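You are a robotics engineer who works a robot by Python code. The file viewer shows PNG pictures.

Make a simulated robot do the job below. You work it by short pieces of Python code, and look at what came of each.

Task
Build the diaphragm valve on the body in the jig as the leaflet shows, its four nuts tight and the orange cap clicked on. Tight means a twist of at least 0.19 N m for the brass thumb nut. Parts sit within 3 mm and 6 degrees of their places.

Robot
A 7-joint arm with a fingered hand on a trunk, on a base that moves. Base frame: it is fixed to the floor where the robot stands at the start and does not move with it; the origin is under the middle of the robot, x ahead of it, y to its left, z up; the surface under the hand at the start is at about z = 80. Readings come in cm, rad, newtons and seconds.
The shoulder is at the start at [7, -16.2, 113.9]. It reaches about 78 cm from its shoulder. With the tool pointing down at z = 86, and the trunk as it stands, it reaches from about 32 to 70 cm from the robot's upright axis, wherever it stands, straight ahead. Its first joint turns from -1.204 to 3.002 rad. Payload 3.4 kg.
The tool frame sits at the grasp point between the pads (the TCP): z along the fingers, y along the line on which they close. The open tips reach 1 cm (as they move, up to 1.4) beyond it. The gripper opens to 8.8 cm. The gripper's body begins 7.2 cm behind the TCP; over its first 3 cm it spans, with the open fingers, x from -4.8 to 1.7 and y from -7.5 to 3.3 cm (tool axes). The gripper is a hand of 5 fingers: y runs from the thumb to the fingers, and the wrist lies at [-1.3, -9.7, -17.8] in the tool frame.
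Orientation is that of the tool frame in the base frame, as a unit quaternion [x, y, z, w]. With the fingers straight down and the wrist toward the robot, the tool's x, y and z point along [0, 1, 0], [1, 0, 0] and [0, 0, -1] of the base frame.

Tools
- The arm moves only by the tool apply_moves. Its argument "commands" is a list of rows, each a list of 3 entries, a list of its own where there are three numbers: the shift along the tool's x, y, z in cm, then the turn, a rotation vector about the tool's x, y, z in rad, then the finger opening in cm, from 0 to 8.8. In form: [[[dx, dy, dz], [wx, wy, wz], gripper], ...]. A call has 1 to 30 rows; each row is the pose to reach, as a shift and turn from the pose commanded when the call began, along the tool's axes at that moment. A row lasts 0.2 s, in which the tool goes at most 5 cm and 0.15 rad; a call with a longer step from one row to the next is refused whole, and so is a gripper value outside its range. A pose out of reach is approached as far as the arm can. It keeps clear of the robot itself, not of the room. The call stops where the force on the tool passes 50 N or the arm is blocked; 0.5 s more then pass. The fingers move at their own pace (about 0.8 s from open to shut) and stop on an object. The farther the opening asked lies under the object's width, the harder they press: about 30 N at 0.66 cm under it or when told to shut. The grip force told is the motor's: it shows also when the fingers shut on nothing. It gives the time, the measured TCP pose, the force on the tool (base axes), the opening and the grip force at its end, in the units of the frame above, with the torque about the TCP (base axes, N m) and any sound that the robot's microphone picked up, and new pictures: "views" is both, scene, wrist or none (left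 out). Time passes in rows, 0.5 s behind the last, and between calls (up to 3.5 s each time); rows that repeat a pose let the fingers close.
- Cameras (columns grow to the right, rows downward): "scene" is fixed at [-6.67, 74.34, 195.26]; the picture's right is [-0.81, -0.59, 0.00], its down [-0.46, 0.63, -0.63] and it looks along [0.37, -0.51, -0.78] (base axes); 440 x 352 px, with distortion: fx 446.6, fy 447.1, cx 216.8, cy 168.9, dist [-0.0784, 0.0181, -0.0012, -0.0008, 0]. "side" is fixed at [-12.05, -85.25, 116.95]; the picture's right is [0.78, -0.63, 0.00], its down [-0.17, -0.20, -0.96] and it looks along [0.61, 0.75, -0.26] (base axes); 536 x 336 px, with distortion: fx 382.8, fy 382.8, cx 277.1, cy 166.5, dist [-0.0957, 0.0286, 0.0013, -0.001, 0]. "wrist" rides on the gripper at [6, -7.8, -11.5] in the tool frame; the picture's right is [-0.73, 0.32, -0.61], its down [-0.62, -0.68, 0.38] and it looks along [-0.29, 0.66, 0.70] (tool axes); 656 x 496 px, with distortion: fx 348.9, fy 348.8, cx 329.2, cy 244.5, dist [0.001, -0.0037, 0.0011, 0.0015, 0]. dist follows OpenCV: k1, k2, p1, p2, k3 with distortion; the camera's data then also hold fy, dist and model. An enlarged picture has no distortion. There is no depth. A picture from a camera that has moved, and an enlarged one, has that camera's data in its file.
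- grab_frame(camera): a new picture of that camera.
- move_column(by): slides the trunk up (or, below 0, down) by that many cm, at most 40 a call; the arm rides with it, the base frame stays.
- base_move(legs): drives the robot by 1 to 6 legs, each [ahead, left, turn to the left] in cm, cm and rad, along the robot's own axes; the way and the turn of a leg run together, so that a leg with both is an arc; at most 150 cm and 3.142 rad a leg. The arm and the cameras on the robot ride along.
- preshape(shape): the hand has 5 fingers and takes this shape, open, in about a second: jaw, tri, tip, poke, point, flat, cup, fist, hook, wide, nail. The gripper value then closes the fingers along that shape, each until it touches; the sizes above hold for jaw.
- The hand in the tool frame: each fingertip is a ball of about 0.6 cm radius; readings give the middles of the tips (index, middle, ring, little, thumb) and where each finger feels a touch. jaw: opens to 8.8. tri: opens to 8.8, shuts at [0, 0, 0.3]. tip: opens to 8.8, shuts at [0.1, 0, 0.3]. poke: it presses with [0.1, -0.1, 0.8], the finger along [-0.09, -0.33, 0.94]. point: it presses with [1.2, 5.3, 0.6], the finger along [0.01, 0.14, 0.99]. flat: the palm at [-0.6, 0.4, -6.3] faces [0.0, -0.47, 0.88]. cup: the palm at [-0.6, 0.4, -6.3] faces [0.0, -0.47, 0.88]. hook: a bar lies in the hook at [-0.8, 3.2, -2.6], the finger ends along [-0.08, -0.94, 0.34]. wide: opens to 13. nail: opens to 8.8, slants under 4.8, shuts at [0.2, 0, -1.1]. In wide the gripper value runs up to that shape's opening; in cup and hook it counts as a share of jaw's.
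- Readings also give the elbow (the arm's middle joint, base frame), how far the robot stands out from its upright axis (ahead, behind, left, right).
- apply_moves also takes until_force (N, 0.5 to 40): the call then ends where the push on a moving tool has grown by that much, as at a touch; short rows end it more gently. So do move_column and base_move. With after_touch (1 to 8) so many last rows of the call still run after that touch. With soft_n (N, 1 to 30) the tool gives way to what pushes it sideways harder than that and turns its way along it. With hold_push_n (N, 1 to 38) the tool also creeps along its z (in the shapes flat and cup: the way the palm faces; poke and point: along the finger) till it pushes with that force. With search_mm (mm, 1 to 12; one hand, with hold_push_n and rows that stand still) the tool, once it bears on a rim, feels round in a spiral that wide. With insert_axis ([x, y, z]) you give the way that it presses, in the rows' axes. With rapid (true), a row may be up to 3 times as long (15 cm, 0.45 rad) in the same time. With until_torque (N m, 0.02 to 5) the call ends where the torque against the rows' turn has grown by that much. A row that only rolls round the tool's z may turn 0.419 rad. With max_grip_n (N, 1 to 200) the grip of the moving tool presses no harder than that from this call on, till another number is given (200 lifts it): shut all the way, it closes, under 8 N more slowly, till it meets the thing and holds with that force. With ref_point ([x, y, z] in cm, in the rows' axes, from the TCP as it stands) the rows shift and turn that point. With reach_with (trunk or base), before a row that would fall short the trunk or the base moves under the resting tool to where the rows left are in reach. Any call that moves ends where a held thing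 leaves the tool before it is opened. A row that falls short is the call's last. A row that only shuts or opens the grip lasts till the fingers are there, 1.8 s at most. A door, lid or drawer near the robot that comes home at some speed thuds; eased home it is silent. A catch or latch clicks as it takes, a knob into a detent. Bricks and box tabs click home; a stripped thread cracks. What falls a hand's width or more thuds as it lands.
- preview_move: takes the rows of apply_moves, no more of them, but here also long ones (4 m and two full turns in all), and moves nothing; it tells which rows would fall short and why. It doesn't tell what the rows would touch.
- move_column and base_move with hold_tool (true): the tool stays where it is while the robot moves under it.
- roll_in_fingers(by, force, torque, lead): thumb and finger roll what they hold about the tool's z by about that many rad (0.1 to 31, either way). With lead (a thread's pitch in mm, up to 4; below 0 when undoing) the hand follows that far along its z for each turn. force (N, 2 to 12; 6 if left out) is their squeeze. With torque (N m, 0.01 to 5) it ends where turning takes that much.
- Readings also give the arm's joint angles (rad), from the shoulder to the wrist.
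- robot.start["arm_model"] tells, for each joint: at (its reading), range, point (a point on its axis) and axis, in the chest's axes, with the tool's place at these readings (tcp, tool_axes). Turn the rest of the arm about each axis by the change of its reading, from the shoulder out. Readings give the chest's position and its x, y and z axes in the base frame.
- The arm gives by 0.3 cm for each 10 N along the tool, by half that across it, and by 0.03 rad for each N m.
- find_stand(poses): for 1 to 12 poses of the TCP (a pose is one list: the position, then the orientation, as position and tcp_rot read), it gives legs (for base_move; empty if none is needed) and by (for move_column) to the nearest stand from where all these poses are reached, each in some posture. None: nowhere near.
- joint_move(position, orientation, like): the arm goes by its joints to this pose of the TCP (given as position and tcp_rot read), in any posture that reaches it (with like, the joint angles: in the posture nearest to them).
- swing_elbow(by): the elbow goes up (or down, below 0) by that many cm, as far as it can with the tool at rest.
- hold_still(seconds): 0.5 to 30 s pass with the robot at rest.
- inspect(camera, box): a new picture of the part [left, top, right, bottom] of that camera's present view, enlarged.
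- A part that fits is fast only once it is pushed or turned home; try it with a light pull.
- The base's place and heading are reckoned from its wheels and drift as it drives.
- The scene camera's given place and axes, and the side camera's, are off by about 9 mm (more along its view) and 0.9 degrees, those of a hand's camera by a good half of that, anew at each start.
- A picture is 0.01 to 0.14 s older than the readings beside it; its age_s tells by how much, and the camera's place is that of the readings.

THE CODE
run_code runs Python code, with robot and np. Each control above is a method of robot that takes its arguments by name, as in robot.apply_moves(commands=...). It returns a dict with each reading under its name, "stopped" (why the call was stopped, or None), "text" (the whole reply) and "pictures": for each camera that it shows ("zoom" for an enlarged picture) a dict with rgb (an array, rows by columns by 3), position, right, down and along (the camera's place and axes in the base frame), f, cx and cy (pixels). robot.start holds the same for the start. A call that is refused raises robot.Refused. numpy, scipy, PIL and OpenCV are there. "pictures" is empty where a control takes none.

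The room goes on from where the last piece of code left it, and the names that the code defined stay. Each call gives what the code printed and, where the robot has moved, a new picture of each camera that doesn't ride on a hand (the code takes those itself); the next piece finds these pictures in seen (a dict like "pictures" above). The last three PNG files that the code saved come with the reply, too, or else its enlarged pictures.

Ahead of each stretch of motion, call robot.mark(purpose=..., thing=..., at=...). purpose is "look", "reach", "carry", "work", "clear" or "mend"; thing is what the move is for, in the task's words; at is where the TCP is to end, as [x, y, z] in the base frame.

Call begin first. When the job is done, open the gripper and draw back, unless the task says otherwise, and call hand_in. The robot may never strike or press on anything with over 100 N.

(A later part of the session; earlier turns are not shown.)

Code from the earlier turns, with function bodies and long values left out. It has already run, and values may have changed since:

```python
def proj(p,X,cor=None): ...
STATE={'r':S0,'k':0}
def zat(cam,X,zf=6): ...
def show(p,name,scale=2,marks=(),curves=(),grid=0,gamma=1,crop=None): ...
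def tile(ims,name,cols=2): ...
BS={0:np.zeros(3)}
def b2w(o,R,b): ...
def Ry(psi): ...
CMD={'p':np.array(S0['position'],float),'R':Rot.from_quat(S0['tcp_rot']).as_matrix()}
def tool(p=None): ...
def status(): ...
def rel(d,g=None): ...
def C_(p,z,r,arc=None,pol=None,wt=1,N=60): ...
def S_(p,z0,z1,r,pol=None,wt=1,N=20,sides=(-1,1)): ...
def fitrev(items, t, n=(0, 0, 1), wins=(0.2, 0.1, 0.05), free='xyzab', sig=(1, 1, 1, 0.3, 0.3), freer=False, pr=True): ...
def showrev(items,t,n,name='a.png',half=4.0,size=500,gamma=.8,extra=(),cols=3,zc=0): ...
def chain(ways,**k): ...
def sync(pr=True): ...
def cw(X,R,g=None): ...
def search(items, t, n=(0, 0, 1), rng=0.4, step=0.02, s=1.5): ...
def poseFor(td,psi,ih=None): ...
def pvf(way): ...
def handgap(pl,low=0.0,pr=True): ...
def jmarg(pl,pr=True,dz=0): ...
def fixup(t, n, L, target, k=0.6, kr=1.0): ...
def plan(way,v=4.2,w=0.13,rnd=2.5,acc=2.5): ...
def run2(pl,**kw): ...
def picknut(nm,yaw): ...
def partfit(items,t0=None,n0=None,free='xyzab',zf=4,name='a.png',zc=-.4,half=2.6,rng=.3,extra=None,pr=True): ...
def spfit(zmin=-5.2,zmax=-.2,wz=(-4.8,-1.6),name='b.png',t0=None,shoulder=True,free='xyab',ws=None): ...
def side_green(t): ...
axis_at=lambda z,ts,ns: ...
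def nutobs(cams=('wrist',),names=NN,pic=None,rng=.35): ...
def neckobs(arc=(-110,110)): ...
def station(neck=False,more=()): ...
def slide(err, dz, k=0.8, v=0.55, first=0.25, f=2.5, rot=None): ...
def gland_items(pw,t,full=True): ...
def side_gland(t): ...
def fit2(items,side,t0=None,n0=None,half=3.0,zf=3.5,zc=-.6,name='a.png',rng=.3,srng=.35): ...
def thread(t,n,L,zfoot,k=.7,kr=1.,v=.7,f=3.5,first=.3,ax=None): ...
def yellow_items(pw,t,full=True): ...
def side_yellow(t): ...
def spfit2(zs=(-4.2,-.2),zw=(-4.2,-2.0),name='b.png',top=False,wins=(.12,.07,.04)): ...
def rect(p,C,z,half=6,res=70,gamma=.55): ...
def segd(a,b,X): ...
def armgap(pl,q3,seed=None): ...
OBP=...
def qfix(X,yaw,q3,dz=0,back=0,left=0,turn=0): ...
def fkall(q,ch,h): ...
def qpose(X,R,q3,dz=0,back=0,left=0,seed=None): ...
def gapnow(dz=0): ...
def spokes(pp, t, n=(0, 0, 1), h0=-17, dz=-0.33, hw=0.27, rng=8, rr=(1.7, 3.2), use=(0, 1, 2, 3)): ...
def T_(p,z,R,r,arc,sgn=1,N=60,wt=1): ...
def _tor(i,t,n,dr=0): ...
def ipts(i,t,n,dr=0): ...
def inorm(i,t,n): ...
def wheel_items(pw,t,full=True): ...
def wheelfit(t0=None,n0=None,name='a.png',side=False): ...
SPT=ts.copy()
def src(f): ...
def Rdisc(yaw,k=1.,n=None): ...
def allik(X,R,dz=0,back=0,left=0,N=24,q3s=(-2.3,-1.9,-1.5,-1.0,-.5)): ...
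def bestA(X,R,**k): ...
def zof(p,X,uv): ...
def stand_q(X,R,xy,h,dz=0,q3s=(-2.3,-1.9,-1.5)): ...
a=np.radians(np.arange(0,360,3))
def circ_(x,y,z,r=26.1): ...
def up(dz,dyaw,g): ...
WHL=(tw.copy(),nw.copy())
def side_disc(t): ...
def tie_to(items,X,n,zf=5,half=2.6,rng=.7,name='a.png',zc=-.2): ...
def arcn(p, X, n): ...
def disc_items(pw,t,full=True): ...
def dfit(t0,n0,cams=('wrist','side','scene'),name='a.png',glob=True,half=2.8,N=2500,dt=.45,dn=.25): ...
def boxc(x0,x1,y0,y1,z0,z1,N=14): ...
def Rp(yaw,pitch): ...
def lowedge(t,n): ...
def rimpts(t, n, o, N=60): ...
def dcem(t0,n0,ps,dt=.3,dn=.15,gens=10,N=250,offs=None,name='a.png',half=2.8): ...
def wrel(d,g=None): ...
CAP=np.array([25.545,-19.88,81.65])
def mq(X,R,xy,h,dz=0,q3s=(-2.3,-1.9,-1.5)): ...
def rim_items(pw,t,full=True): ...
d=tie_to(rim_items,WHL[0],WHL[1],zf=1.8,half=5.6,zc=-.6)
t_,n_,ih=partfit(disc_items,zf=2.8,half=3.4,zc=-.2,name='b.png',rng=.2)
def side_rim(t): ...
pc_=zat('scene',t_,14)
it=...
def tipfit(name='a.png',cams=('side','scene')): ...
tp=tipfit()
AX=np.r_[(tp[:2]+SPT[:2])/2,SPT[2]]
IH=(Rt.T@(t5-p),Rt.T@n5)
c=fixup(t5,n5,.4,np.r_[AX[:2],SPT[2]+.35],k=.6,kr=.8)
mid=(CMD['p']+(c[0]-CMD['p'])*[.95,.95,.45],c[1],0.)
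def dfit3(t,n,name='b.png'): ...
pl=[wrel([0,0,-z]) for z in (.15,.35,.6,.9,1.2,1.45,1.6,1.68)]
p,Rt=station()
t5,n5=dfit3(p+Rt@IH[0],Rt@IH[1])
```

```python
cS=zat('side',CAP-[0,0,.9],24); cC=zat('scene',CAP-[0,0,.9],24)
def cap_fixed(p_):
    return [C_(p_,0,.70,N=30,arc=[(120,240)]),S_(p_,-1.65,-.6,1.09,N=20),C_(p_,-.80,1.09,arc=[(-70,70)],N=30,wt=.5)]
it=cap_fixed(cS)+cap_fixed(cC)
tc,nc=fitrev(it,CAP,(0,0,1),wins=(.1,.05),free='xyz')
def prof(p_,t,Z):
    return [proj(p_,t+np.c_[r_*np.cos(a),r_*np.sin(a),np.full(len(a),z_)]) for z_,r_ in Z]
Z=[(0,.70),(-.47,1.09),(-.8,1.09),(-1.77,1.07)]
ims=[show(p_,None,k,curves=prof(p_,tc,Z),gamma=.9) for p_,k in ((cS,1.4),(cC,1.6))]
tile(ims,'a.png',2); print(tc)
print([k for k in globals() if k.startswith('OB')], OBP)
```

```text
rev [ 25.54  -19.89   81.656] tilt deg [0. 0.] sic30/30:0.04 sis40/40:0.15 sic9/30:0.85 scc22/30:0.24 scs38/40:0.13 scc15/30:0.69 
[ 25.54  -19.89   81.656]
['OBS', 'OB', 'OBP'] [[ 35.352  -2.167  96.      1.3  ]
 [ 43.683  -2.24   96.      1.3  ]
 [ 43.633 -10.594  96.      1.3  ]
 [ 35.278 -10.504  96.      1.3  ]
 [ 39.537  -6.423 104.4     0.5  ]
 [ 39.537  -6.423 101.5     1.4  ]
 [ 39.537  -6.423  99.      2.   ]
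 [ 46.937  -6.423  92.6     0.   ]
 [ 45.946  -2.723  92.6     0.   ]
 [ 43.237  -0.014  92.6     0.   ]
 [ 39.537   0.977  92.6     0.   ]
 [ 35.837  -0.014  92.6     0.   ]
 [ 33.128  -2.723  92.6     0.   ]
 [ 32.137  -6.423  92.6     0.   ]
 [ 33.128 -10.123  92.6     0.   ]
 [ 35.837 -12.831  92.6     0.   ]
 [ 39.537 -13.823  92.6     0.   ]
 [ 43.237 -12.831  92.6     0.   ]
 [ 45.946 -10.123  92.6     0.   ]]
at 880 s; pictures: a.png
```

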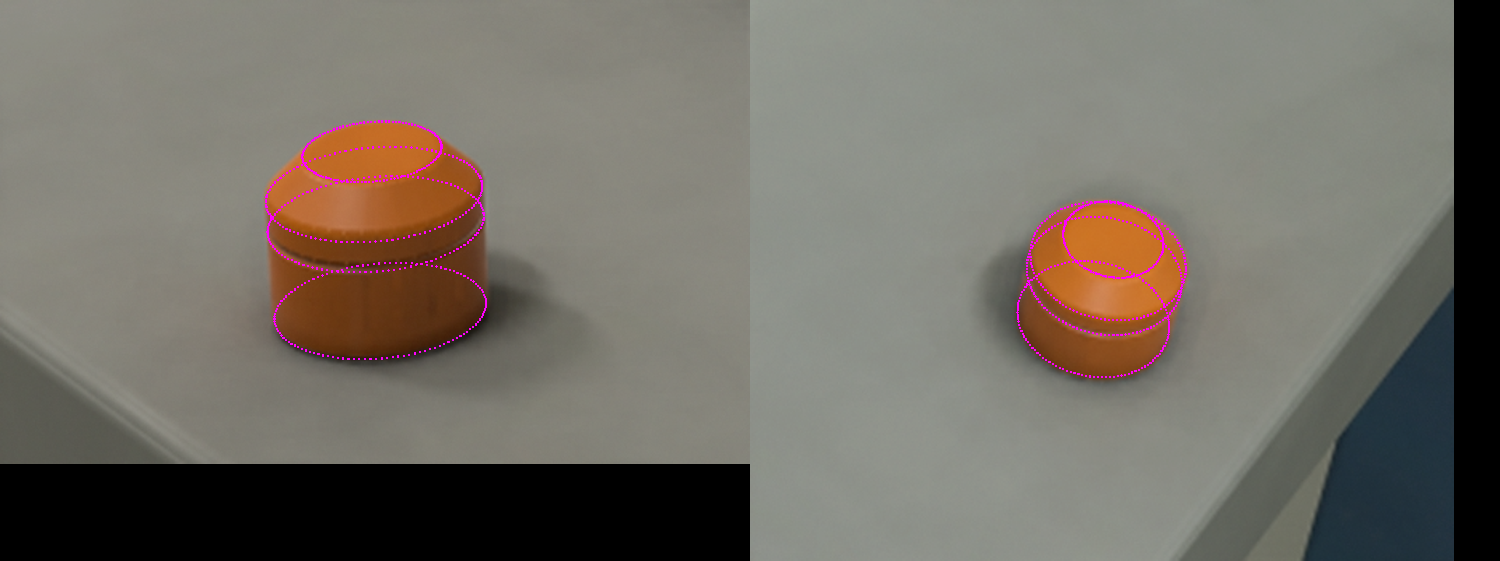

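```python
CAP=tc.copy(); IHC=(np.array([.08,-.05,-.45]),np.array([0,0,-1.]))
Rc=Ry(48); Xc=CAP-Rc@IHC[0]; print(Xc)
def wheelgap(pl,ext=((0,2.9,.4,.7),(0,-2.9,.4,.7),(0,4.3,-2,1.),(-1,4.5,-5,1.5),(-3.5,2.5,-6,1.5),(0,-4,-3,1.2),(6,-7.8,-11.5,3))):
    o=[]
    for p_,R_,g in pl:
        X,Rw=b2w(p_,R_,STATE['b']); m=9e9
        for e in ext:
            P=X+Rw@np.array(e[:3]); rr=np.linalg.norm(P[:2]-AX[:2]); m=min(m,np.hypot(rr-4.1,P[2]-102.2)-.68-e[3],np.hypot(max(rr-.5,0),max(P[2]-105.1,0))-e[3] if P[2]>101 else 99)
        o.append(m)
    return np.round(o,1)
rel0=[wrel([0,0,0],3.75),wrel([0,0,0],3.75),wrel([0,0,.4],3.75)]
pl=chain([rel0,([cw([AX[0],AX[1],107.6],Ry(45),3.75),cw([31.0,-14.7,106.5],Ry(46),3.75),cw(Xc+[0,0,10],Rc,3.3),cw(Xc+[0,0,3],Rc,3.3)],dict(v=3.2,rnd=2.2,acc=3))])
pl=[(a_,b_,3.75 if i<9 else 3.3) for i,(a_,b_,g) in enumerate(pl)]
print(len(pl),pvf(pl)); jmarg(pl); print(wheelgap(pl)); handgap(pl)
print(np.round([b2w(a_,b_,STATE['b'])[0] for a_,b_,g in pl],1))
```

```text
[ 25.632 -19.907  81.206]
18 ok
jm 0.37/7 0.37/7 0.36/7 0.35/7 0.31/7 0.34/7 0.38/7 0.40/7 0.42/7 0.37/4 0.31/4 0.26/4 0.23/4 0.20/4 0.21/4 0.24/4 0.28/4 0.29/4 q [ 1.29  1.11 -1.79  2.22 -2.38  0.73 -2.46]
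[ 0.1  0.1  0.4  1.3  2.   1.2  1.9  3.1  4.5  4.4  4.4  5.1  6.4  8.4 10.6 12.4 13.9 14.7]
0.0ti 0.0ti 0.0ti 0.6ti 2.5ti 3.0ti 2.8ti 4.3ti 6.7ti 8.3ti 8.4ti 7.3ti 6.3ti 6.8ti 5.6ti 4.3fi 4.0fi 4.0fi | min (np.float64(0.0), 'tips', array([ 39.5,  -6.4, 103.5]))
[[ 39.5  -6.4 103.5]
 [ 39.5  -6.4 103.5]
 [ 39.5  -6.4 103.9]
 [ 39.5  -6.4 105. ]
 [ 39.5  -6.5 106.9]
 [ 37.8  -8.1 107.4]
 [ 35.6 -10.2 107.1]
 [ 33.4 -12.4 106.8]
 [ 31.3 -14.4 106.4]
 [ 30.1 -15.5 104.1]
 [ 29.2 -16.5 101.3]
 [ 28.2 -17.4  98.6]
 [ 27.3 -18.3  95.9]
 [ 26.3 -19.3  93.1]
 [ 25.6 -19.9  90.3]
 [ 25.6 -19.9  87.3]
 [ 25.6 -19.9  85.2]
 [ 25.6 -19.9  84.2]]
at 880 s; pictures: scene, side
```

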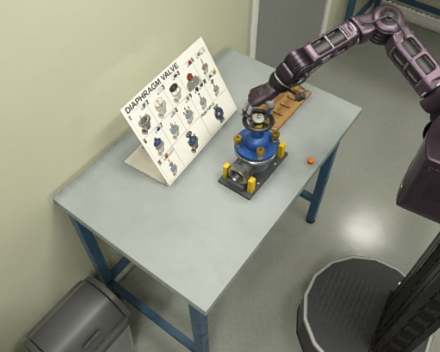

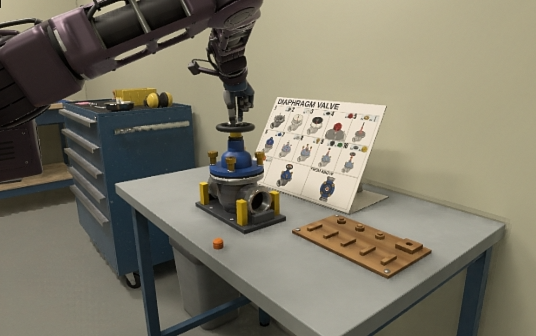

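```python
robot.mark(purpose='clear',thing='white disc',at=[float(v) for v in np.round(pl[4][0],1)])
r=run2([wrel([0,0,0],3.75),wrel([0,0,0],3.75),wrel([0,0,.4],3.75),wrel([0,0,1.3],3.75),wrel([0,0,2.2],3.75),wrel([0,0,2.6],3.75)])
p,Rt=tool(); t5,n5=dfit3(np.r_[AX[:2],103.3],np.array([0,0,1.]),name='a.png')
assert abs(t5[2]-103.3)<.12
pl=plan([cw([37.8,-8.1,107.3],Ry(45),3.75),cw([31.0,-14.7,106.5],Ry(46),3.75),cw(Xc+[0,0,10],Rc,3.3),cw(Xc+[0,0,2.8],Rc,3.3)],v=3.2,rnd=1.5,acc=3)
pl=[(a_,b_,3.75 if i<6 else 3.3) for i,(a_,b_,g) in enumerate(pl)]
print(wheelgap(pl)); print(np.round([b2w(a_,b_,STATE['b'])[0] for a_,b_,g in pl[:4]],1))
assert wheelgap(pl).min()>.3
robot.mark(purpose='reach',thing='orange cap',at=[float(v) for v in np.round(cw(Xc,Rc)[0],1)])
r=run2(pl); p,Rt=status()
def cap_items(pw,t,full=True):
    it=[C_(pw,-.41,1.085,arc=[(105,255)],N=50),C_(pw,-1.75,1.07,arc=[(-80,80)],N=50),S_(pw,-1.65,-.55,1.09,N=14)]
    if full: it+=[C_(pw,-.73,1.09,arc=[(-70,70)],N=30,wt=.4)]
    return it
d=tie_to(cap_items,CAP,np.array([0,0,1.]),zf=4,half=2.4,rng=.5,name='b.png',zc=-.9); print('shift',d)
```

```text
t 882.4 stop None pos [39.54, -7.37, 106.14] dcmd [ 0.139  0.009 -0.009] drot(mrad) [ 0.7 -0.9 -0.4] F [-0.2, -0.1, 0.1] M [0.01, 0.0, 0.03] g 3.73 0.1
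  q [2.075, 0.49, -2.03, 1.635, -1.435, 0.759, -2.674] tips [[0.62, 2.42, 0.25], [-0.66, 2.39, 0.28], [-2.13, -0.56, -4.72], [-3.12, -0.66, -5.2], [-0.02, -2.58, 0.32]] {"joints allow a turn about the tool's z of": [1.745, -0.175]}
rev [ 39.692  -6.404 103.331] tilt deg [ 1.28 -0.35] wrc42/60:0.12 wrc46/60:0.47 wrc49/60:0.06 sis0/20:9.00 sic23/29:0.19 sic7/30:0.73 scc8/30:0.69 scc7/30:0.60 scc8/30:0.77 
off axis [ 0.148  0.042 -1.019] in hand [-0.01  -0.094  2.764]
[ 1.2  1.   2.1  3.2  4.6  4.3  4.5  5.1  6.5  8.6 10.7 12.6 14.  14.8]
[[ 38.9  -7.1 106.6]
 [ 37.5  -8.4 107.2]
 [ 35.4 -10.5 107. ]
 [ 33.2 -12.6 106.8]]
t 885.6 stop None pos [25.1, -20.43, 84.17] dcmd [-0.144  0.167  0.164] drot(mrad) [ 3.7 -1.5 -1.7] F [-0.5, -0.4, 0.5] M [0.0, -0.03, -0.01] g 3.31 0.1
  q [1.541, 1.065, -2.105, 2.225, -2.477, 0.634, -2.272] tips [[0.72, 2.2, 0.21], [-0.71, 2.31, 0.32], [-2.12, -0.58, -4.48], [-3.09, -0.73, -5.06], [-0.01, -2.32, 0.12]] {"joints allow a turn about the tool's z of": [0.873, -0.349]}
true [ 25.647 -19.891  84.062] true-cmd [0.015 0.016 0.056] rot [ 3.7 -2.2 -2.1] true-read [ 0.162 -0.149 -0.108]
rev [ 25.608 -19.85   81.656] tilt deg [0. 0.] wrc31/50:0.65 wrc44/50:0.18 wrs16/28:0.09 wrc19/30:0.62 
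shift [-0.069 -0.04   0.   ]
at 886 s; pictures: scene, side, a.png, b.png
```

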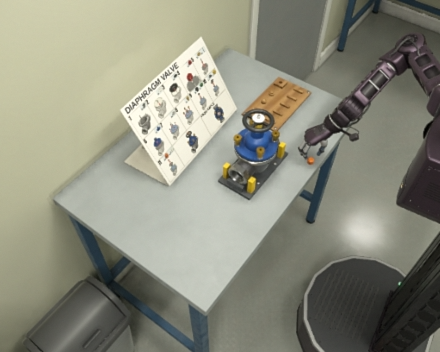

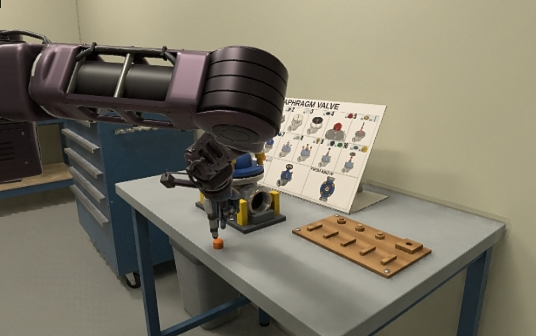

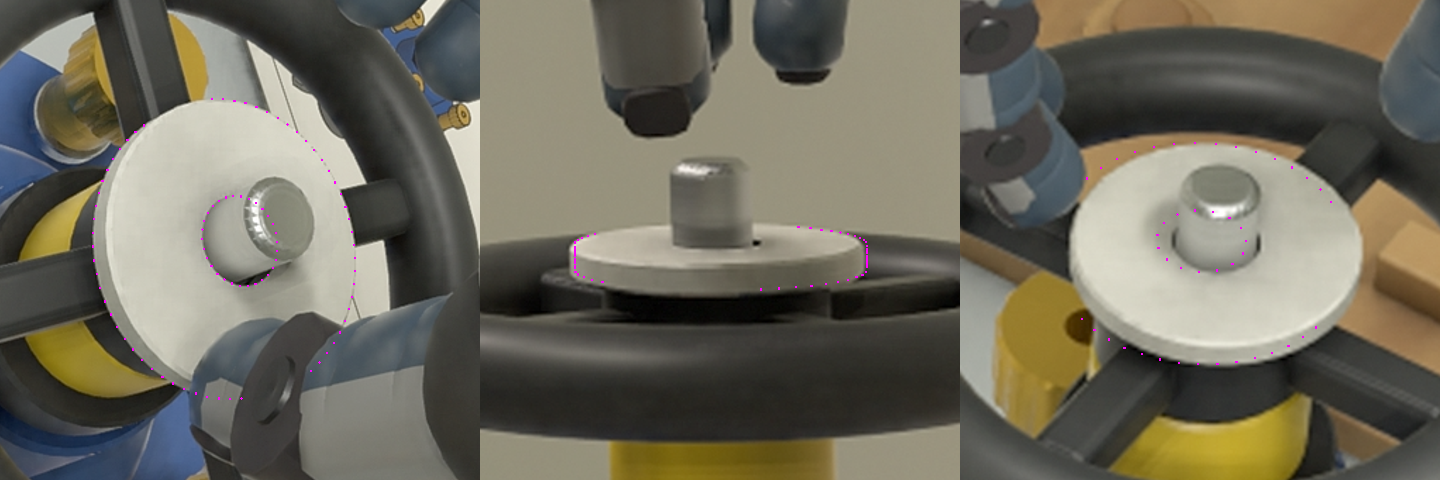

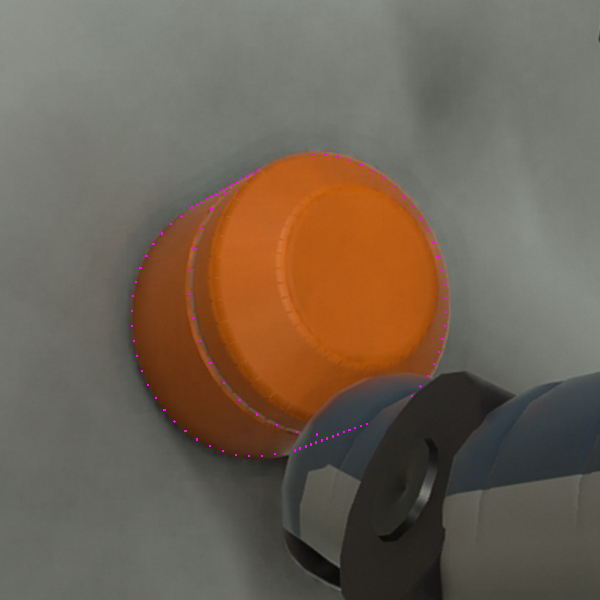

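```python
tcw=CAP-d; ihn=Rt.T@(tcw-p); dd=ihn-IHC[0]; print(ihn,dd)
pl=[rel([dd[0]*min(1,s*2.2),dd[1]*min(1,s*2.2),(dd[2]-.03)*s]) for s in (.15,.42,.7,.9,1.)]
r=run2(pl,until_force=4); p,Rt=status()
def cap_items(pw,t,full=True):
    it=[C_(pw,-.41,1.085,arc=[(105,215)],N=50),C_(pw,-1.75,1.07,arc=[(-80,50)],N=50),S_(pw,-1.65,-.55,1.09,N=14)]
    if full: it+=[C_(pw,-.75,1.09,arc=[(-75,40)],N=30,wt=.4),C_(pw,0,.70,N=50,wt=.4)]
    return it
t_,n_,ih=partfit(cap_items,t0=tcw,n0=(0,0,1),free='xyz',zf=3.5,half=3.0,zc=-.9,name='a.png'); print('d',ih[0]-IHC[0])
tile([show(zat('side',CAP-[0,0,.5],12),None,1.2,gamma=.8),show(zat('scene',CAP-[0,0,.5],16),None,1.15,gamma=.8)],'b.png',2)
```

```text
[ 0.054 -0.006  2.406] [-0.026  0.044  2.856]
t 887.2 stop None pos [25.18, -20.68, 81.4] dcmd [-0.113 -0.098  0.22 ] drot(mrad) [ 3.7 -1.5 -1.7] F [-0.1, 0.2, -0.8] M [0.06, 0.02, -0.01] g 3.31 0.1
  q [1.442, 1.045, -2.084, 2.171, -2.574, 0.604, -2.232] tips [[0.72, 2.2, 0.21], [-0.71, 2.31, 0.32], [-2.12, -0.58, -4.48], [-3.09, -0.73, -5.06], [-0.01, -2.32, 0.12]] {"joints allow a turn about the tool's z of": [0.873, -0.349]}
true [ 25.637 -20.044  81.369] true-cmd [-0.045 -0.152  0.189] rot [ 3.8 -1.8 -2.5] true-read [ 0.066 -0.052 -0.031]
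rev [ 25.498 -19.964  81.856] tilt deg [0. 0.] wrc41/50:0.04 wrc40/50:0.10 wrs27/28:0.09 wrc15/30:0.52 wrc45/50:0.22 
in hand [ 0.156 -0.032 -0.486] [ 0.001  0.004 -1.   ]
d [ 0.076  0.018 -0.036]
at 887 s; pictures: scene, side, a.png, b.png
```

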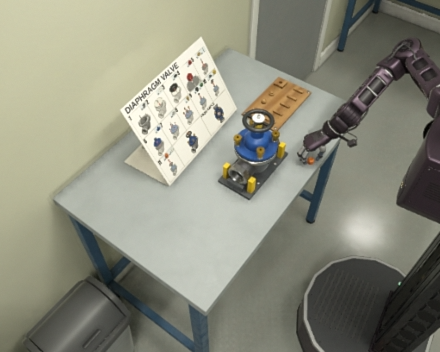

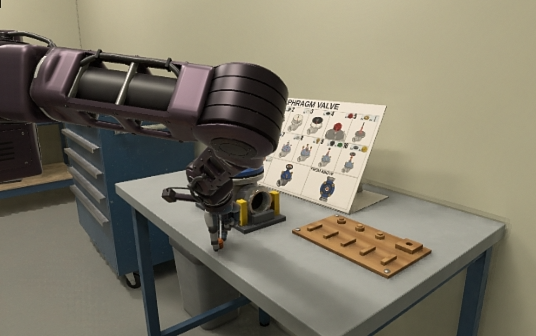

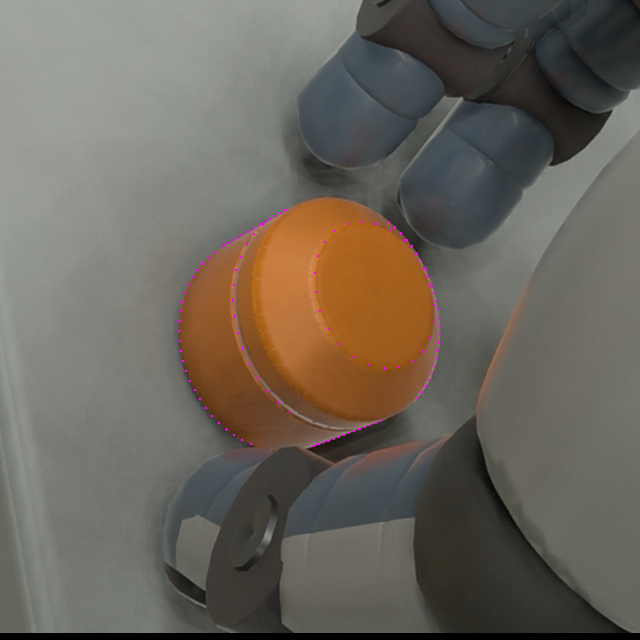

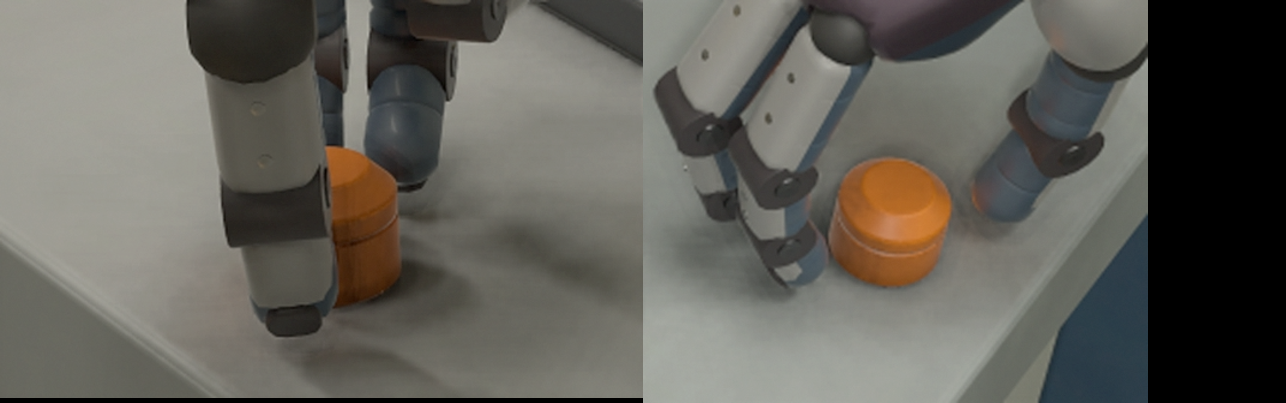

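```python
c=rel([.02,.03,.25],2.8); c0=(c[0],c[1],0.)
r=run2([rel([.01,.02,.15],2.8),c,c0,c0],max_grip_n=10); p,Rt=status()
def cap_items(pw,t,full=True):
    it=[C_(pw,-.41,1.095,arc=[(105,215)],N=50),C_(pw,-1.76,1.08,arc=[(-80,30)],N=50),S_(pw,-1.65,-.55,1.10,N=14)]
    if full: it+=[C_(pw,-.76,1.10,arc=[(-75,30)],N=30,wt=.4),C_(pw,0,.707,N=50,wt=.4)]
    return it
t_,n_,ih=partfit(cap_items,t0=p+Rt@[.1,0,-.62],n0=(0,0,1),zf=3.5,half=3.0,zc=-.9,name='a.png')
tile([show(zat('side',CAP-[0,0,.5],12),None,1.2,gamma=.8),show(zat('scene',CAP-[0,0,.5],16),None,1.15,gamma=.8)],'b.png',2)
```

```text
t 889.4 stop None pos [25.32, -20.6, 81.09] dcmd [ 0.021 -0.053  0.16 ] drot(mrad) [ 3.7 -1.5 -1.7] F [0.6, 0.7, -0.5] M [0.02, 0.0, 0.03] g 1.69 10.3
  q [1.429, 1.038, -2.08, 2.161, -2.583, 0.6, -2.229] tips [[0.72, 1.26, 0.3], [-0.76, 1.23, 0.31], [-1.99, -0.62, -5.19], [-3.0, -0.54, -5.71], [0.08, -1.37, 0.29]] {'mean force': [0.24, -0.25, 0.12], 'touch': [[0.56, 1.01, 0.3], [-0.49, 0.93, 0.23], None, None, [0.08, -1.0, 0.08]], "joints allow a turn about the tool's z of": [0.873, -0.349]}
true [ 25.632 -19.887  81.063] true-cmd [-0.055 -0.031  0.133] rot [ 5.  -1.  -1.1] true-read [-0.077  0.021 -0.027]
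rev [ 25.564 -19.782  81.857] tilt deg [0.66 1.4 ] wrc49/50:0.08 wrc43/50:0.09 wrs14/28:0.11 wrc18/30:0.31 wrc43/50:0.36 
in hand [ 0.123  0.036 -0.793] [ 0.01   0.03  -0.999]
at 889 s; pictures: scene, side, a.png, b.png
```

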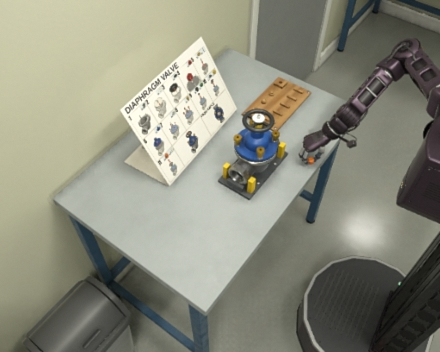

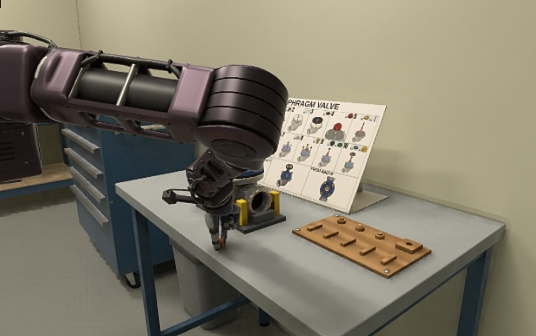

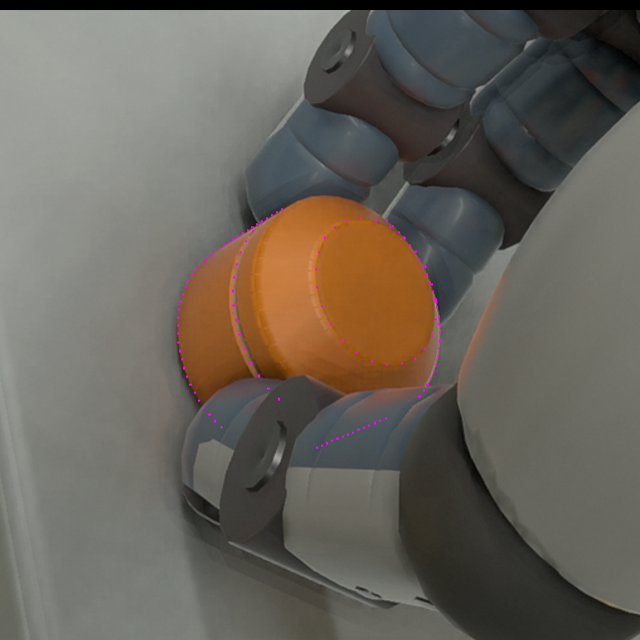

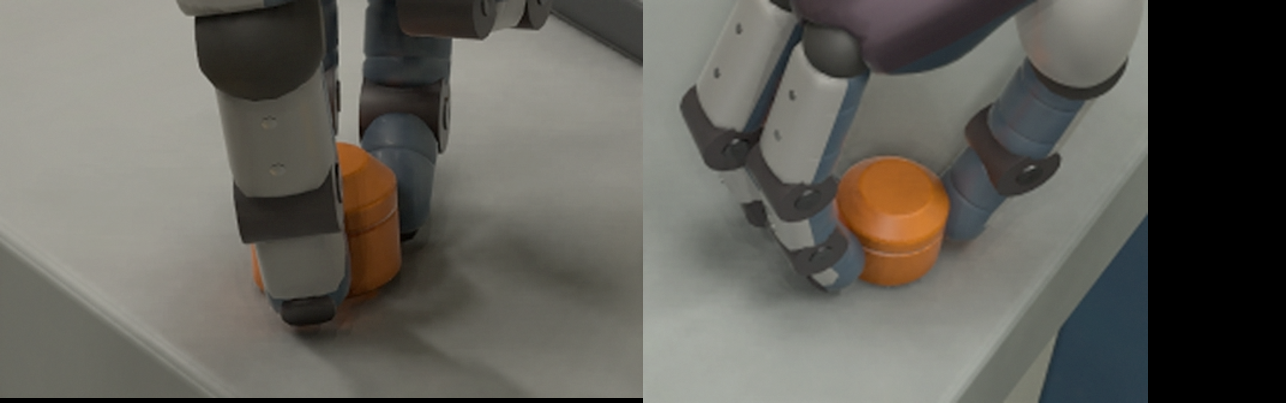

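```python
IH=(np.array([.08,.06,-.68]),np.array([.005,.015,-1.])/np.linalg.norm([.005,.015,-1.]))
Xh,Rh=poseFor(np.r_[AX[:2],SPT[2]+.75+1.79],25); p0,R0=CMD['p'].copy(),CMD['R'].copy()
pl=chain([([(p0+[0,0,8],R0,0.),cw([30.5,-15.2,106.8],Ry(38),0.),cw([Xh[0]-1.2,Xh[1]-1.2,107.9],Rh,0.),cw(Xh+[0,0,.6],Rh,0.),cw(Xh,Rh,0.)],dict(v=3.0,w=.1,rnd=1.2,acc=4))])
print(len(pl),pvf(pl)); jmarg(pl); print(wheelgap(pl,ext=((0,0,.4,1.1),(0,1.5,.4,.7),(0,-1.5,.4,.7),(0,3.3,-2,1.),(-1,4.,-5,1.5),(-3.5,2.5,-6,1.5),(6,-7.8,-11.5,3)))); handgap(pl)
print(np.round([b2w(a_,b_,STATE['b'])[0] for a_,b_,g in pl[-9:]],1))
```

```text
17 ok
jm 0.35/5 0.32/4 0.28/4 0.23/4 0.22/4 0.22/4 0.23/4 0.25/4 0.28/4 0.33/4 0.39/4 0.48/4 0.50/6 0.49/6 0.49/6 0.50/6 0.50/6 q [ 2.08  0.46 -2.    1.7  -1.7   0.91 -2.13]
[16.9 15.8 14.1 12.2 10.   7.9  6.3  5.5  5.6  5.8  6.4  4.5  3.5  2.1  1.2  0.2 -0.4]
3.9fi 3.9fi 3.9fi 4.6fi 6.2fi 6.3fi 7.0fi 8.5ti 9.1fi 8.8fi 8.2fi 5.9fi 4.4ti 3.4ti 3.3ti 2.5ti 1.9ti | min (np.float64(1.8512098637199466), 'tips', array([ 39.5,  -6.5, 106.2]))
[[ 29.2 -16.5 101.8]
 [ 29.9 -15.8 104.5]
 [ 30.8 -14.9 106.8]
 [ 32.9 -12.9 107.1]
 [ 35.  -10.9 107.4]
 [ 37.1  -8.9 107.7]
 [ 38.6  -7.5 107.6]
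 [ 39.4  -6.7 106.8]
 [ 39.5  -6.5 106.2]]
at 889 s; pictures: scene, side
```

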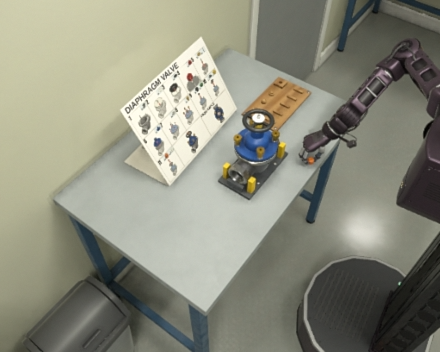

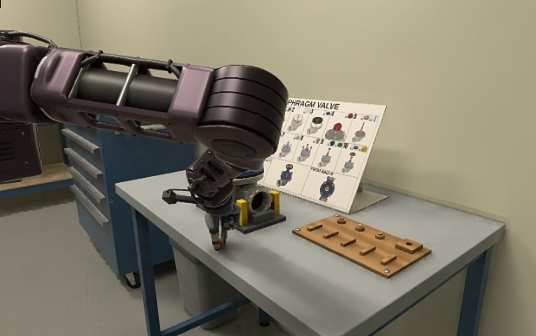

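```python
robot.mark(purpose='carry',thing='orange cap',at=[float(v) for v in np.round(pl[-1][0]-[0,0,1.8],1)])
r=run2(pl); p,Rt=station()
t_,n_,ih=partfit(cap_items,zf=3.5,half=3.0,zc=-.9,name='a.png')
def cfit(t,n,name='b.png',wr=True,half=3.0):
    ps=zat('side',t-[0,0,1.2],14); pc_=zat('scene',t-[0,0,1.2],16)
    it=[C_(ps,0,.707,N=24,arc=[(120,240)]),S_(ps,-1.65,-.55,1.10,N=14),C_(ps,-1.77,1.08,arc=[(-20,70)],N=24),C_(ps,-.76,1.1,arc=[(-20,70)],N=20,wt=.4),
        C_(pc_,-.41,1.095,arc=[(110,250)],N=30),C_(pc_,-1.76,1.08,arc=[(-35,60)],N=30),C_(pc_,-.76,1.1,arc=[(-35,60)],N=20,wt=.4)]
    if wr: it+=cap_items(zat('wrist',t-[0,0,.9],3.5),t)
    t,n=fitrev(it,t,n,wins=(.2,.1,.05),free='xyzab' if wr else 'xyz'); showrev(it,t,n,name,half=half,size=520,zc=-1.2); p,Rt=tool(); print('foot off axis',t-1.79*n-AX,'in hand',Rt.T@(t-p),Rt.T@n); return t,n
tf,nf=cfit(t_,n_,wr=False)
```

```text
t 893.2 stop None pos [39.44, -7.39, 106.26] dcmd [0.048 0.102 0.051] drot(mrad) [-2.2 -1.   4.5] F [-0.4, 0.0, -0.4] M [-0.03, 0.01, 0.01] g 1.69 10.0
  q [2.004, 0.49, -1.888, 1.707, -1.752, 1.0, -2.14] tips [[0.72, 1.26, 0.3], [-0.66, 1.19, 0.35], [-2.15, -0.44, -5.49], [-3.11, -0.55, -5.9], [0.08, -1.37, 0.29]] {'touch': [[0.69, 1.05, 0.3], [-0.52, 0.84, 0.18], None, None, [0.11, -1.01, 0.11]], "joints allow a turn about the tool's z of": [1.571, -0.524]}
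wr nutMP 79 [0.026 0.163]  | wr nutPP 25 [ 0.242 -0.101] REJ | wr nutPM 17 [0.068 0.287] REJ | wr nutMM 68 [0.016 0.163]  | 

station [-0.001  0.     0.    -0.015 -0.108 -0.   ]
true [ 39.523  -6.457 106.16 ] true-cmd [-0.001  0.119 -0.049] rot [-3.8  0.1  2.6] true-read [-0.047  0.016 -0.1  ]
rev [ 39.475  -6.282 106.969] tilt deg [0.29 1.84] wrc45/50:0.13 wrc42/50:0.10 wrs14/28:0.25 wrc23/30:0.14 wrc47/50:0.35 
in hand [ 0.181  0.042 -0.808] [ 0.028  0.032 -0.999]
rev [ 39.522  -6.33  106.926] tilt deg [0.29 1.84] sic17/24:0.66 sis14/28:0.36 sic24/24:0.19 sic1/20:1.15 scc26/30:0.23 scc25/30:0.17 scc17/20:0.24 
foot off axis [-0.031  0.059  0.787] in hand [ 0.117  0.063 -0.765] [ 0.028  0.032 -0.999]
at 893 s; pictures: scene, side, a.png, b.png
```

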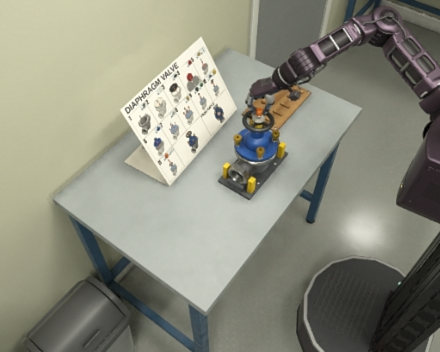

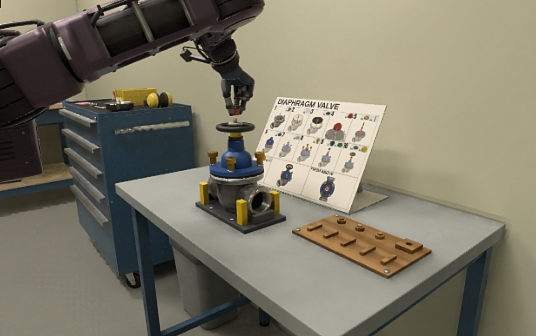

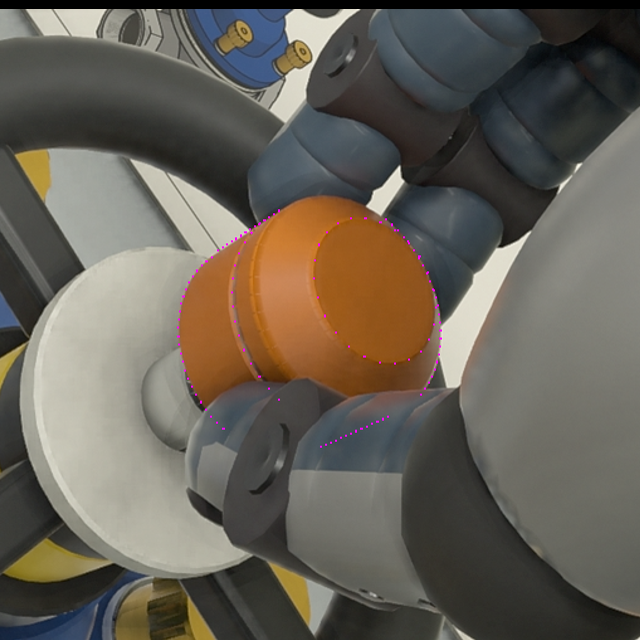

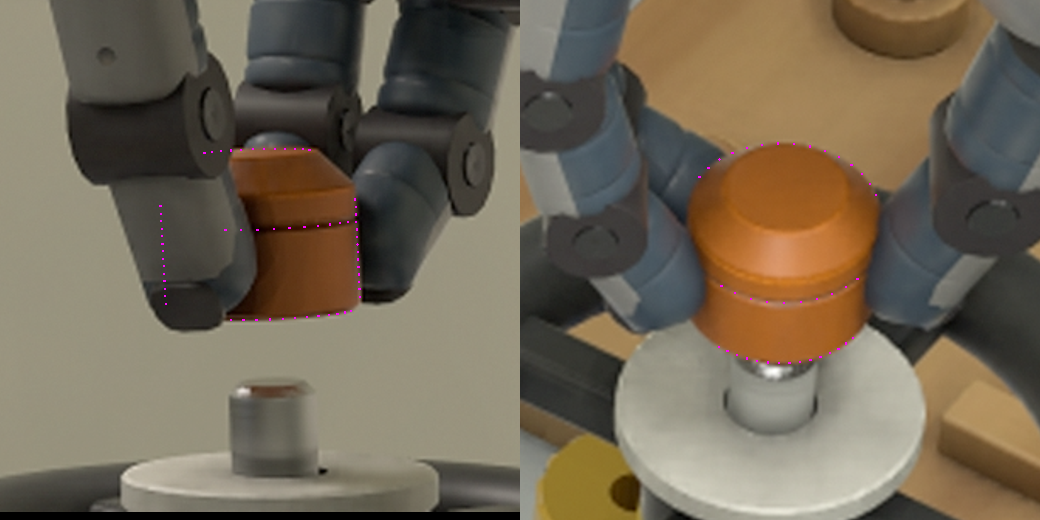

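```python
IH=(Rt.T@(tf-p),Rt.T@nf); foot=tf-1.79*nf
c1=fixup(tf,nf,1.79,np.r_[AX[:2],foot[2]-.35],k=.8,kr=.7); c2=fixup(tf,nf,1.79,np.r_[AX[:2],103.42],k=.8,kr=.7)
pl=chain([([c1],dict(v=.2,w=.02,acc=1)),([c2],dict(v=.2,acc=1.5))]); print(len(pl))
r=run2(pl,until_force=5); print(r['text'][:160].replace('\n',' | ')); p,Rt=status()
tf,nf=cfit(p+Rt@IH[0],Rt@IH[1],wr=False)
t_,n_,ih=partfit(cap_items,zf=3.5,half=3.0,zc=-.9,name='a.png')
```

```text
10
t 895.5 stop None pos [39.43, -7.51, 104.53] dcmd [0.012 0.04  0.05 ] drot(mrad) [1.5 2.7 3. ] F [-0.9, 0.6, 1.3] M [0.02, 0.01, -0.01] g 1.69 10.1
  q [1.969, 0.511, -1.899, 1.733, -1.808, 0.962, -2.1] tips [[0.72, 1.26, 0.3], [-0.66, 1.19, 0.35], [-2.15, -0.44, -5.49], [-3.11, -0.55, -5.9], [0.08, -1.37, 0.29]] {'touch': [[0.71, 1.06, 0.33], [-0.47, 0.9, 0.29], None, None, [0.05, -1.02, 0.19]], "joints allow a turn about the tool's z of": [1.571, -0.524]}
time: 895.5 | position: [39.43, -7.51, 104.53] | tcp_rot: [0.544, 0.839, 0.018, -0.004] | wrist_force: [-0.9, 0.6, 1.3] | moment: [0.02, 0.01, -0.01] | grip_width: 1.69 | g
true [ 39.646  -6.624 104.419] true-cmd [ 0.094  0.01  -0.061] rot [-0.2  2.8  0.9] true-read [ 0.083 -0.03  -0.111]
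rev [ 39.583  -6.501 105.272] tilt deg [0.24 0.34] sic16/24:0.88 sis14/28:0.17 sic21/24:0.30 sic3/20:0.76 scc30/30:0.10 scc30/30:0.16 scc16/20:0.38 
foot off axis [ 0.032 -0.065 -0.868] in hand [ 0.159  0.017 -0.849] [ 0.028  0.032 -0.999]
rev [ 39.601  -6.472 105.257] tilt deg [ 0.77 -0.24] wrc48/50:0.08 wrc40/50:0.07 wrs15/28:0.14 wrc20/30:0.66 wrc45/50:0.48 
in hand [ 0.177  0.045 -0.833] [ 0.015  0.036 -0.999]
at 896 s; pictures: scene, side, b.png, a.png
```

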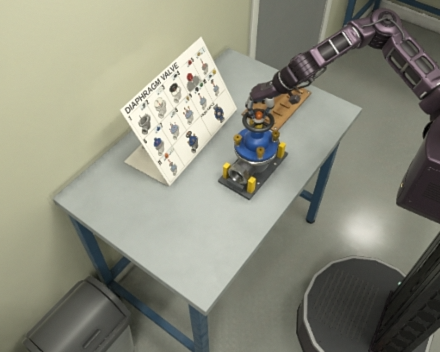

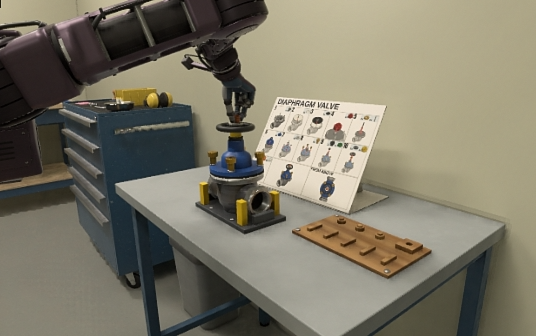

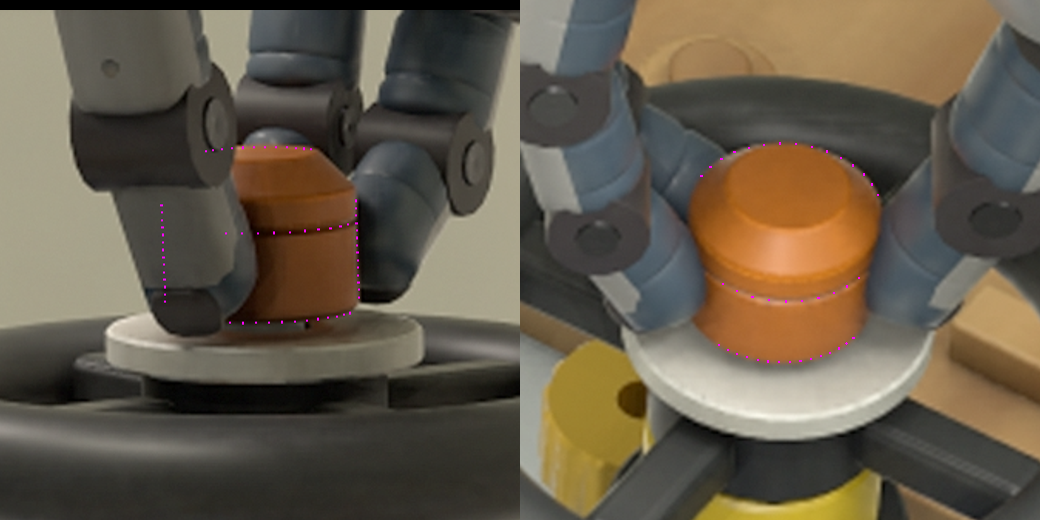

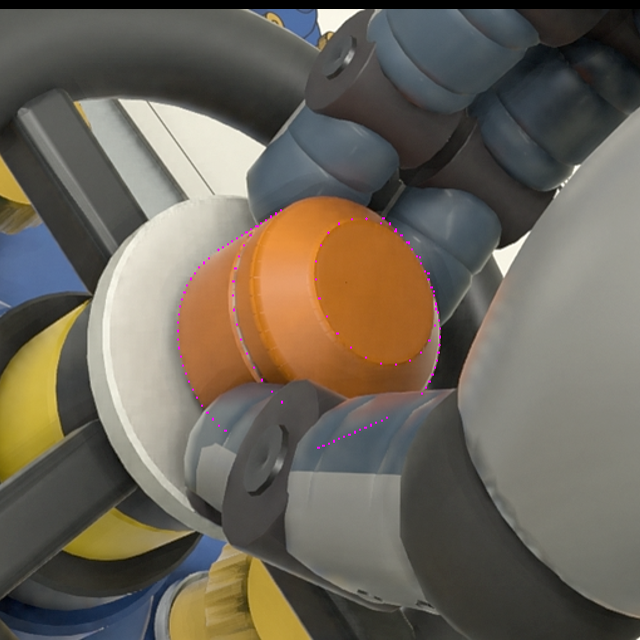

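```python
robot.mark(purpose='work',thing='orange cap',at=[float(v) for v in np.round(CMD['p']-[0,0,.2],1)])
pl=[wrel([0,0,0],0.)]+[wrel([-.01,.02,-z],0.) for z in (.08,.16,.24,.32,.40,.48,.55,.55,.55)]
r=run2(pl,until_force=15,max_grip_n=18); print(r['text'].replace('\n',' | ')[:420]); p,Rt=status()
tf,nf=cfit(tf-[0,0,.1],nf,wr=False)
```

```text
t 897.8 stop None pos [39.34, -7.57, 104.33] dcmd [-0.068 -0.04   0.4  ] drot(mrad) [ 4.3 -3.9  3. ] F [0.1, 0.2, 10.4] M [0.01, -0.05, 0.05] g 1.37 17.8
  q [1.962, 0.513, -1.901, 1.742, -1.826, 0.956, -2.089] tips [[0.75, 1.28, 0.25], [-0.82, 1.06, 0.34], [-2.15, -0.44, -5.49], [-3.11, -0.55, -5.9], [0.1, -1.31, 0.11]] {'mean force': [0.25, 0.38, 9.36], 'touch': [[0.7, 1.1, 0.4], [-0.67, 0.93, 0.49], None, None, [0.08, -1.05, 0.24]], "joints allow a turn about the tool's z of": [1.571, -0.524], 'heard': 'snap'}
time: 897.8 | position: [39.34, -7.57, 104.33] | tcp_rot: [0.544, 0.839, 0.021, -0.002] | wrist_force: [0.1, 0.2, 10.4] | mean force: [0.25, 0.38, 9.36] | moment: [0.01, -0.05, 0.05] | grip_width: 1.37 | grasp_force: 17.8 | shape: tri | fingertips: [[0.75, 1.28, 0.25], [-0.82, 1.06, 0.34], [-2.15, -0.44, -5.49], [-3.11, -0.55, -5.9], [0.1, -1.31, 0.11]] | touch: [[0.7, 1.1, 0.4], [-0.67, 0.93, 0.49], -, -, [0.08, -1.
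true [ 39.506  -6.595 104.276] true-cmd [-0.035  0.019  0.346] rot [ 3.6 -3.7  3.9] true-read [ 0.032  0.061 -0.054]
rev [ 39.56   -6.488 105.163] tilt deg [0.24 0.34] sic17/24:0.54 sis14/28:0.18 sic15/24:0.21 sic8/20:0.51 scc30/30:0.12 scc27/30:0.27 scc15/20:0.34 
foot off axis [ 0.008 -0.053 -0.977] in hand [ 0.096  0.122 -0.882] [ 0.029  0.039 -0.999]
at 898 s; pictures: scene, side, b.png
```

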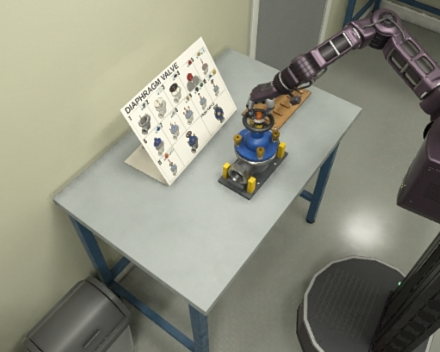

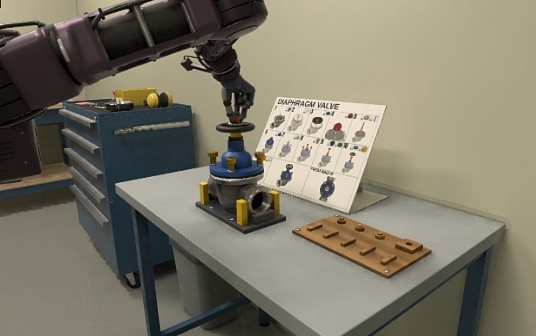

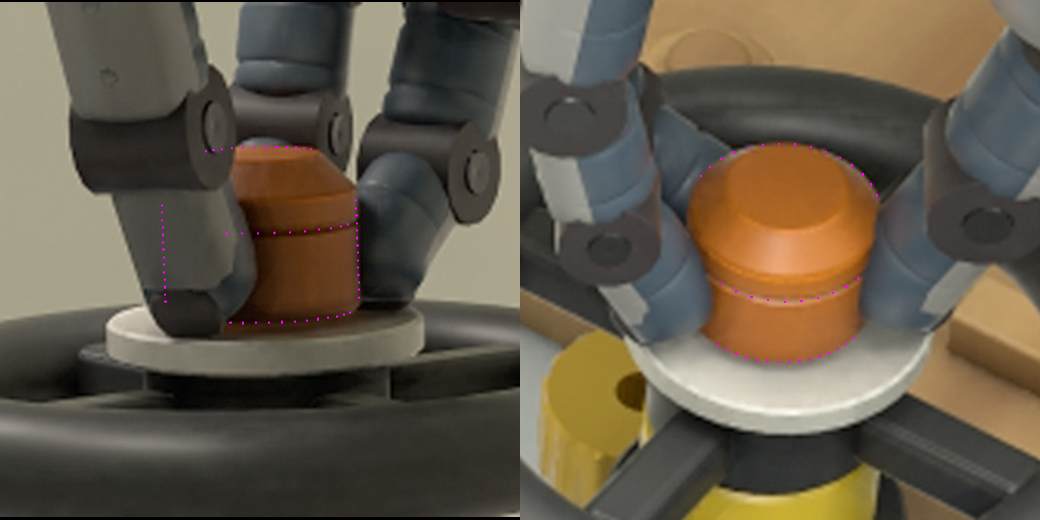

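```python
pl=[wrel([0,0,z],0.) for z in (.15,.3,.4,.48,.54,.54,.54,.54)]
r=run2(pl); p,Rt=status()
tf2,nf2=cfit(tf,nf,wr=False); print('cap rose',tf2[2]-tf[2])
ps=zat('side',WHL[0]-[0,0,.6],7); it=[T_(ps,-.68,4.1,.675,[(-100,100)],N=70)]; tw2,_=fitrev(it,WHL[0],WHL[1],wins=(.2,.1,.05),free='z'); print('wheel z',tw2[2])
```

```text
t 899.7 stop None pos [39.5, -7.59, 104.55] dcmd [ 0.092 -0.06   0.08 ] drot(mrad) [3.2 1.6 3. ] F [-0.7, -0.4, 1.0] M [0.0, 0.0, 0.02] g 1.07 12.8
  q [1.963, 0.51, -1.897, 1.733, -1.812, 0.962, -2.098] tips [[0.9, 1.22, 0.31], [-0.83, 0.98, 0.43], [-2.1, -0.3, -5.54], [-3.11, -0.55, -5.9], [0.09, -1.15, 0.15]] {'mean force': [-0.37, -0.12, 0.64], 'touch': [[0.57, 1.03, 0.27], [-0.47, 0.88, 0.5], None, None, [0.12, -0.94, 0.23]], "joints allow a turn about the tool's z of": [1.571, -0.524], 'heard': 'pop'}
true [ 39.623  -6.561 104.422] true-cmd [ 0.081  0.053 -0.048] rot [0.8 2.3 2.1] true-read [-0.011  0.111 -0.128]
rev [ 39.625  -6.4   105.294] tilt deg [0.24 0.34] sic15/24:0.66 sis14/28:0.44 sic22/24:0.29 sic2/20:0.80 scc30/30:0.11 scc30/30:0.17 scc19/20:0.18 
foot off axis [ 0.074  0.036 -0.846] in hand [ 0.167  0.093 -0.866] [ 0.029  0.032 -0.999]
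cap rose 0.13071062203152906
rev [ 39.565  -6.455 102.885] tilt deg [ 1.02 -0.1 ] sit63/70:0.34 
wheel z 102.88540706188427
at 900 s; pictures: scene, side, b.png
```

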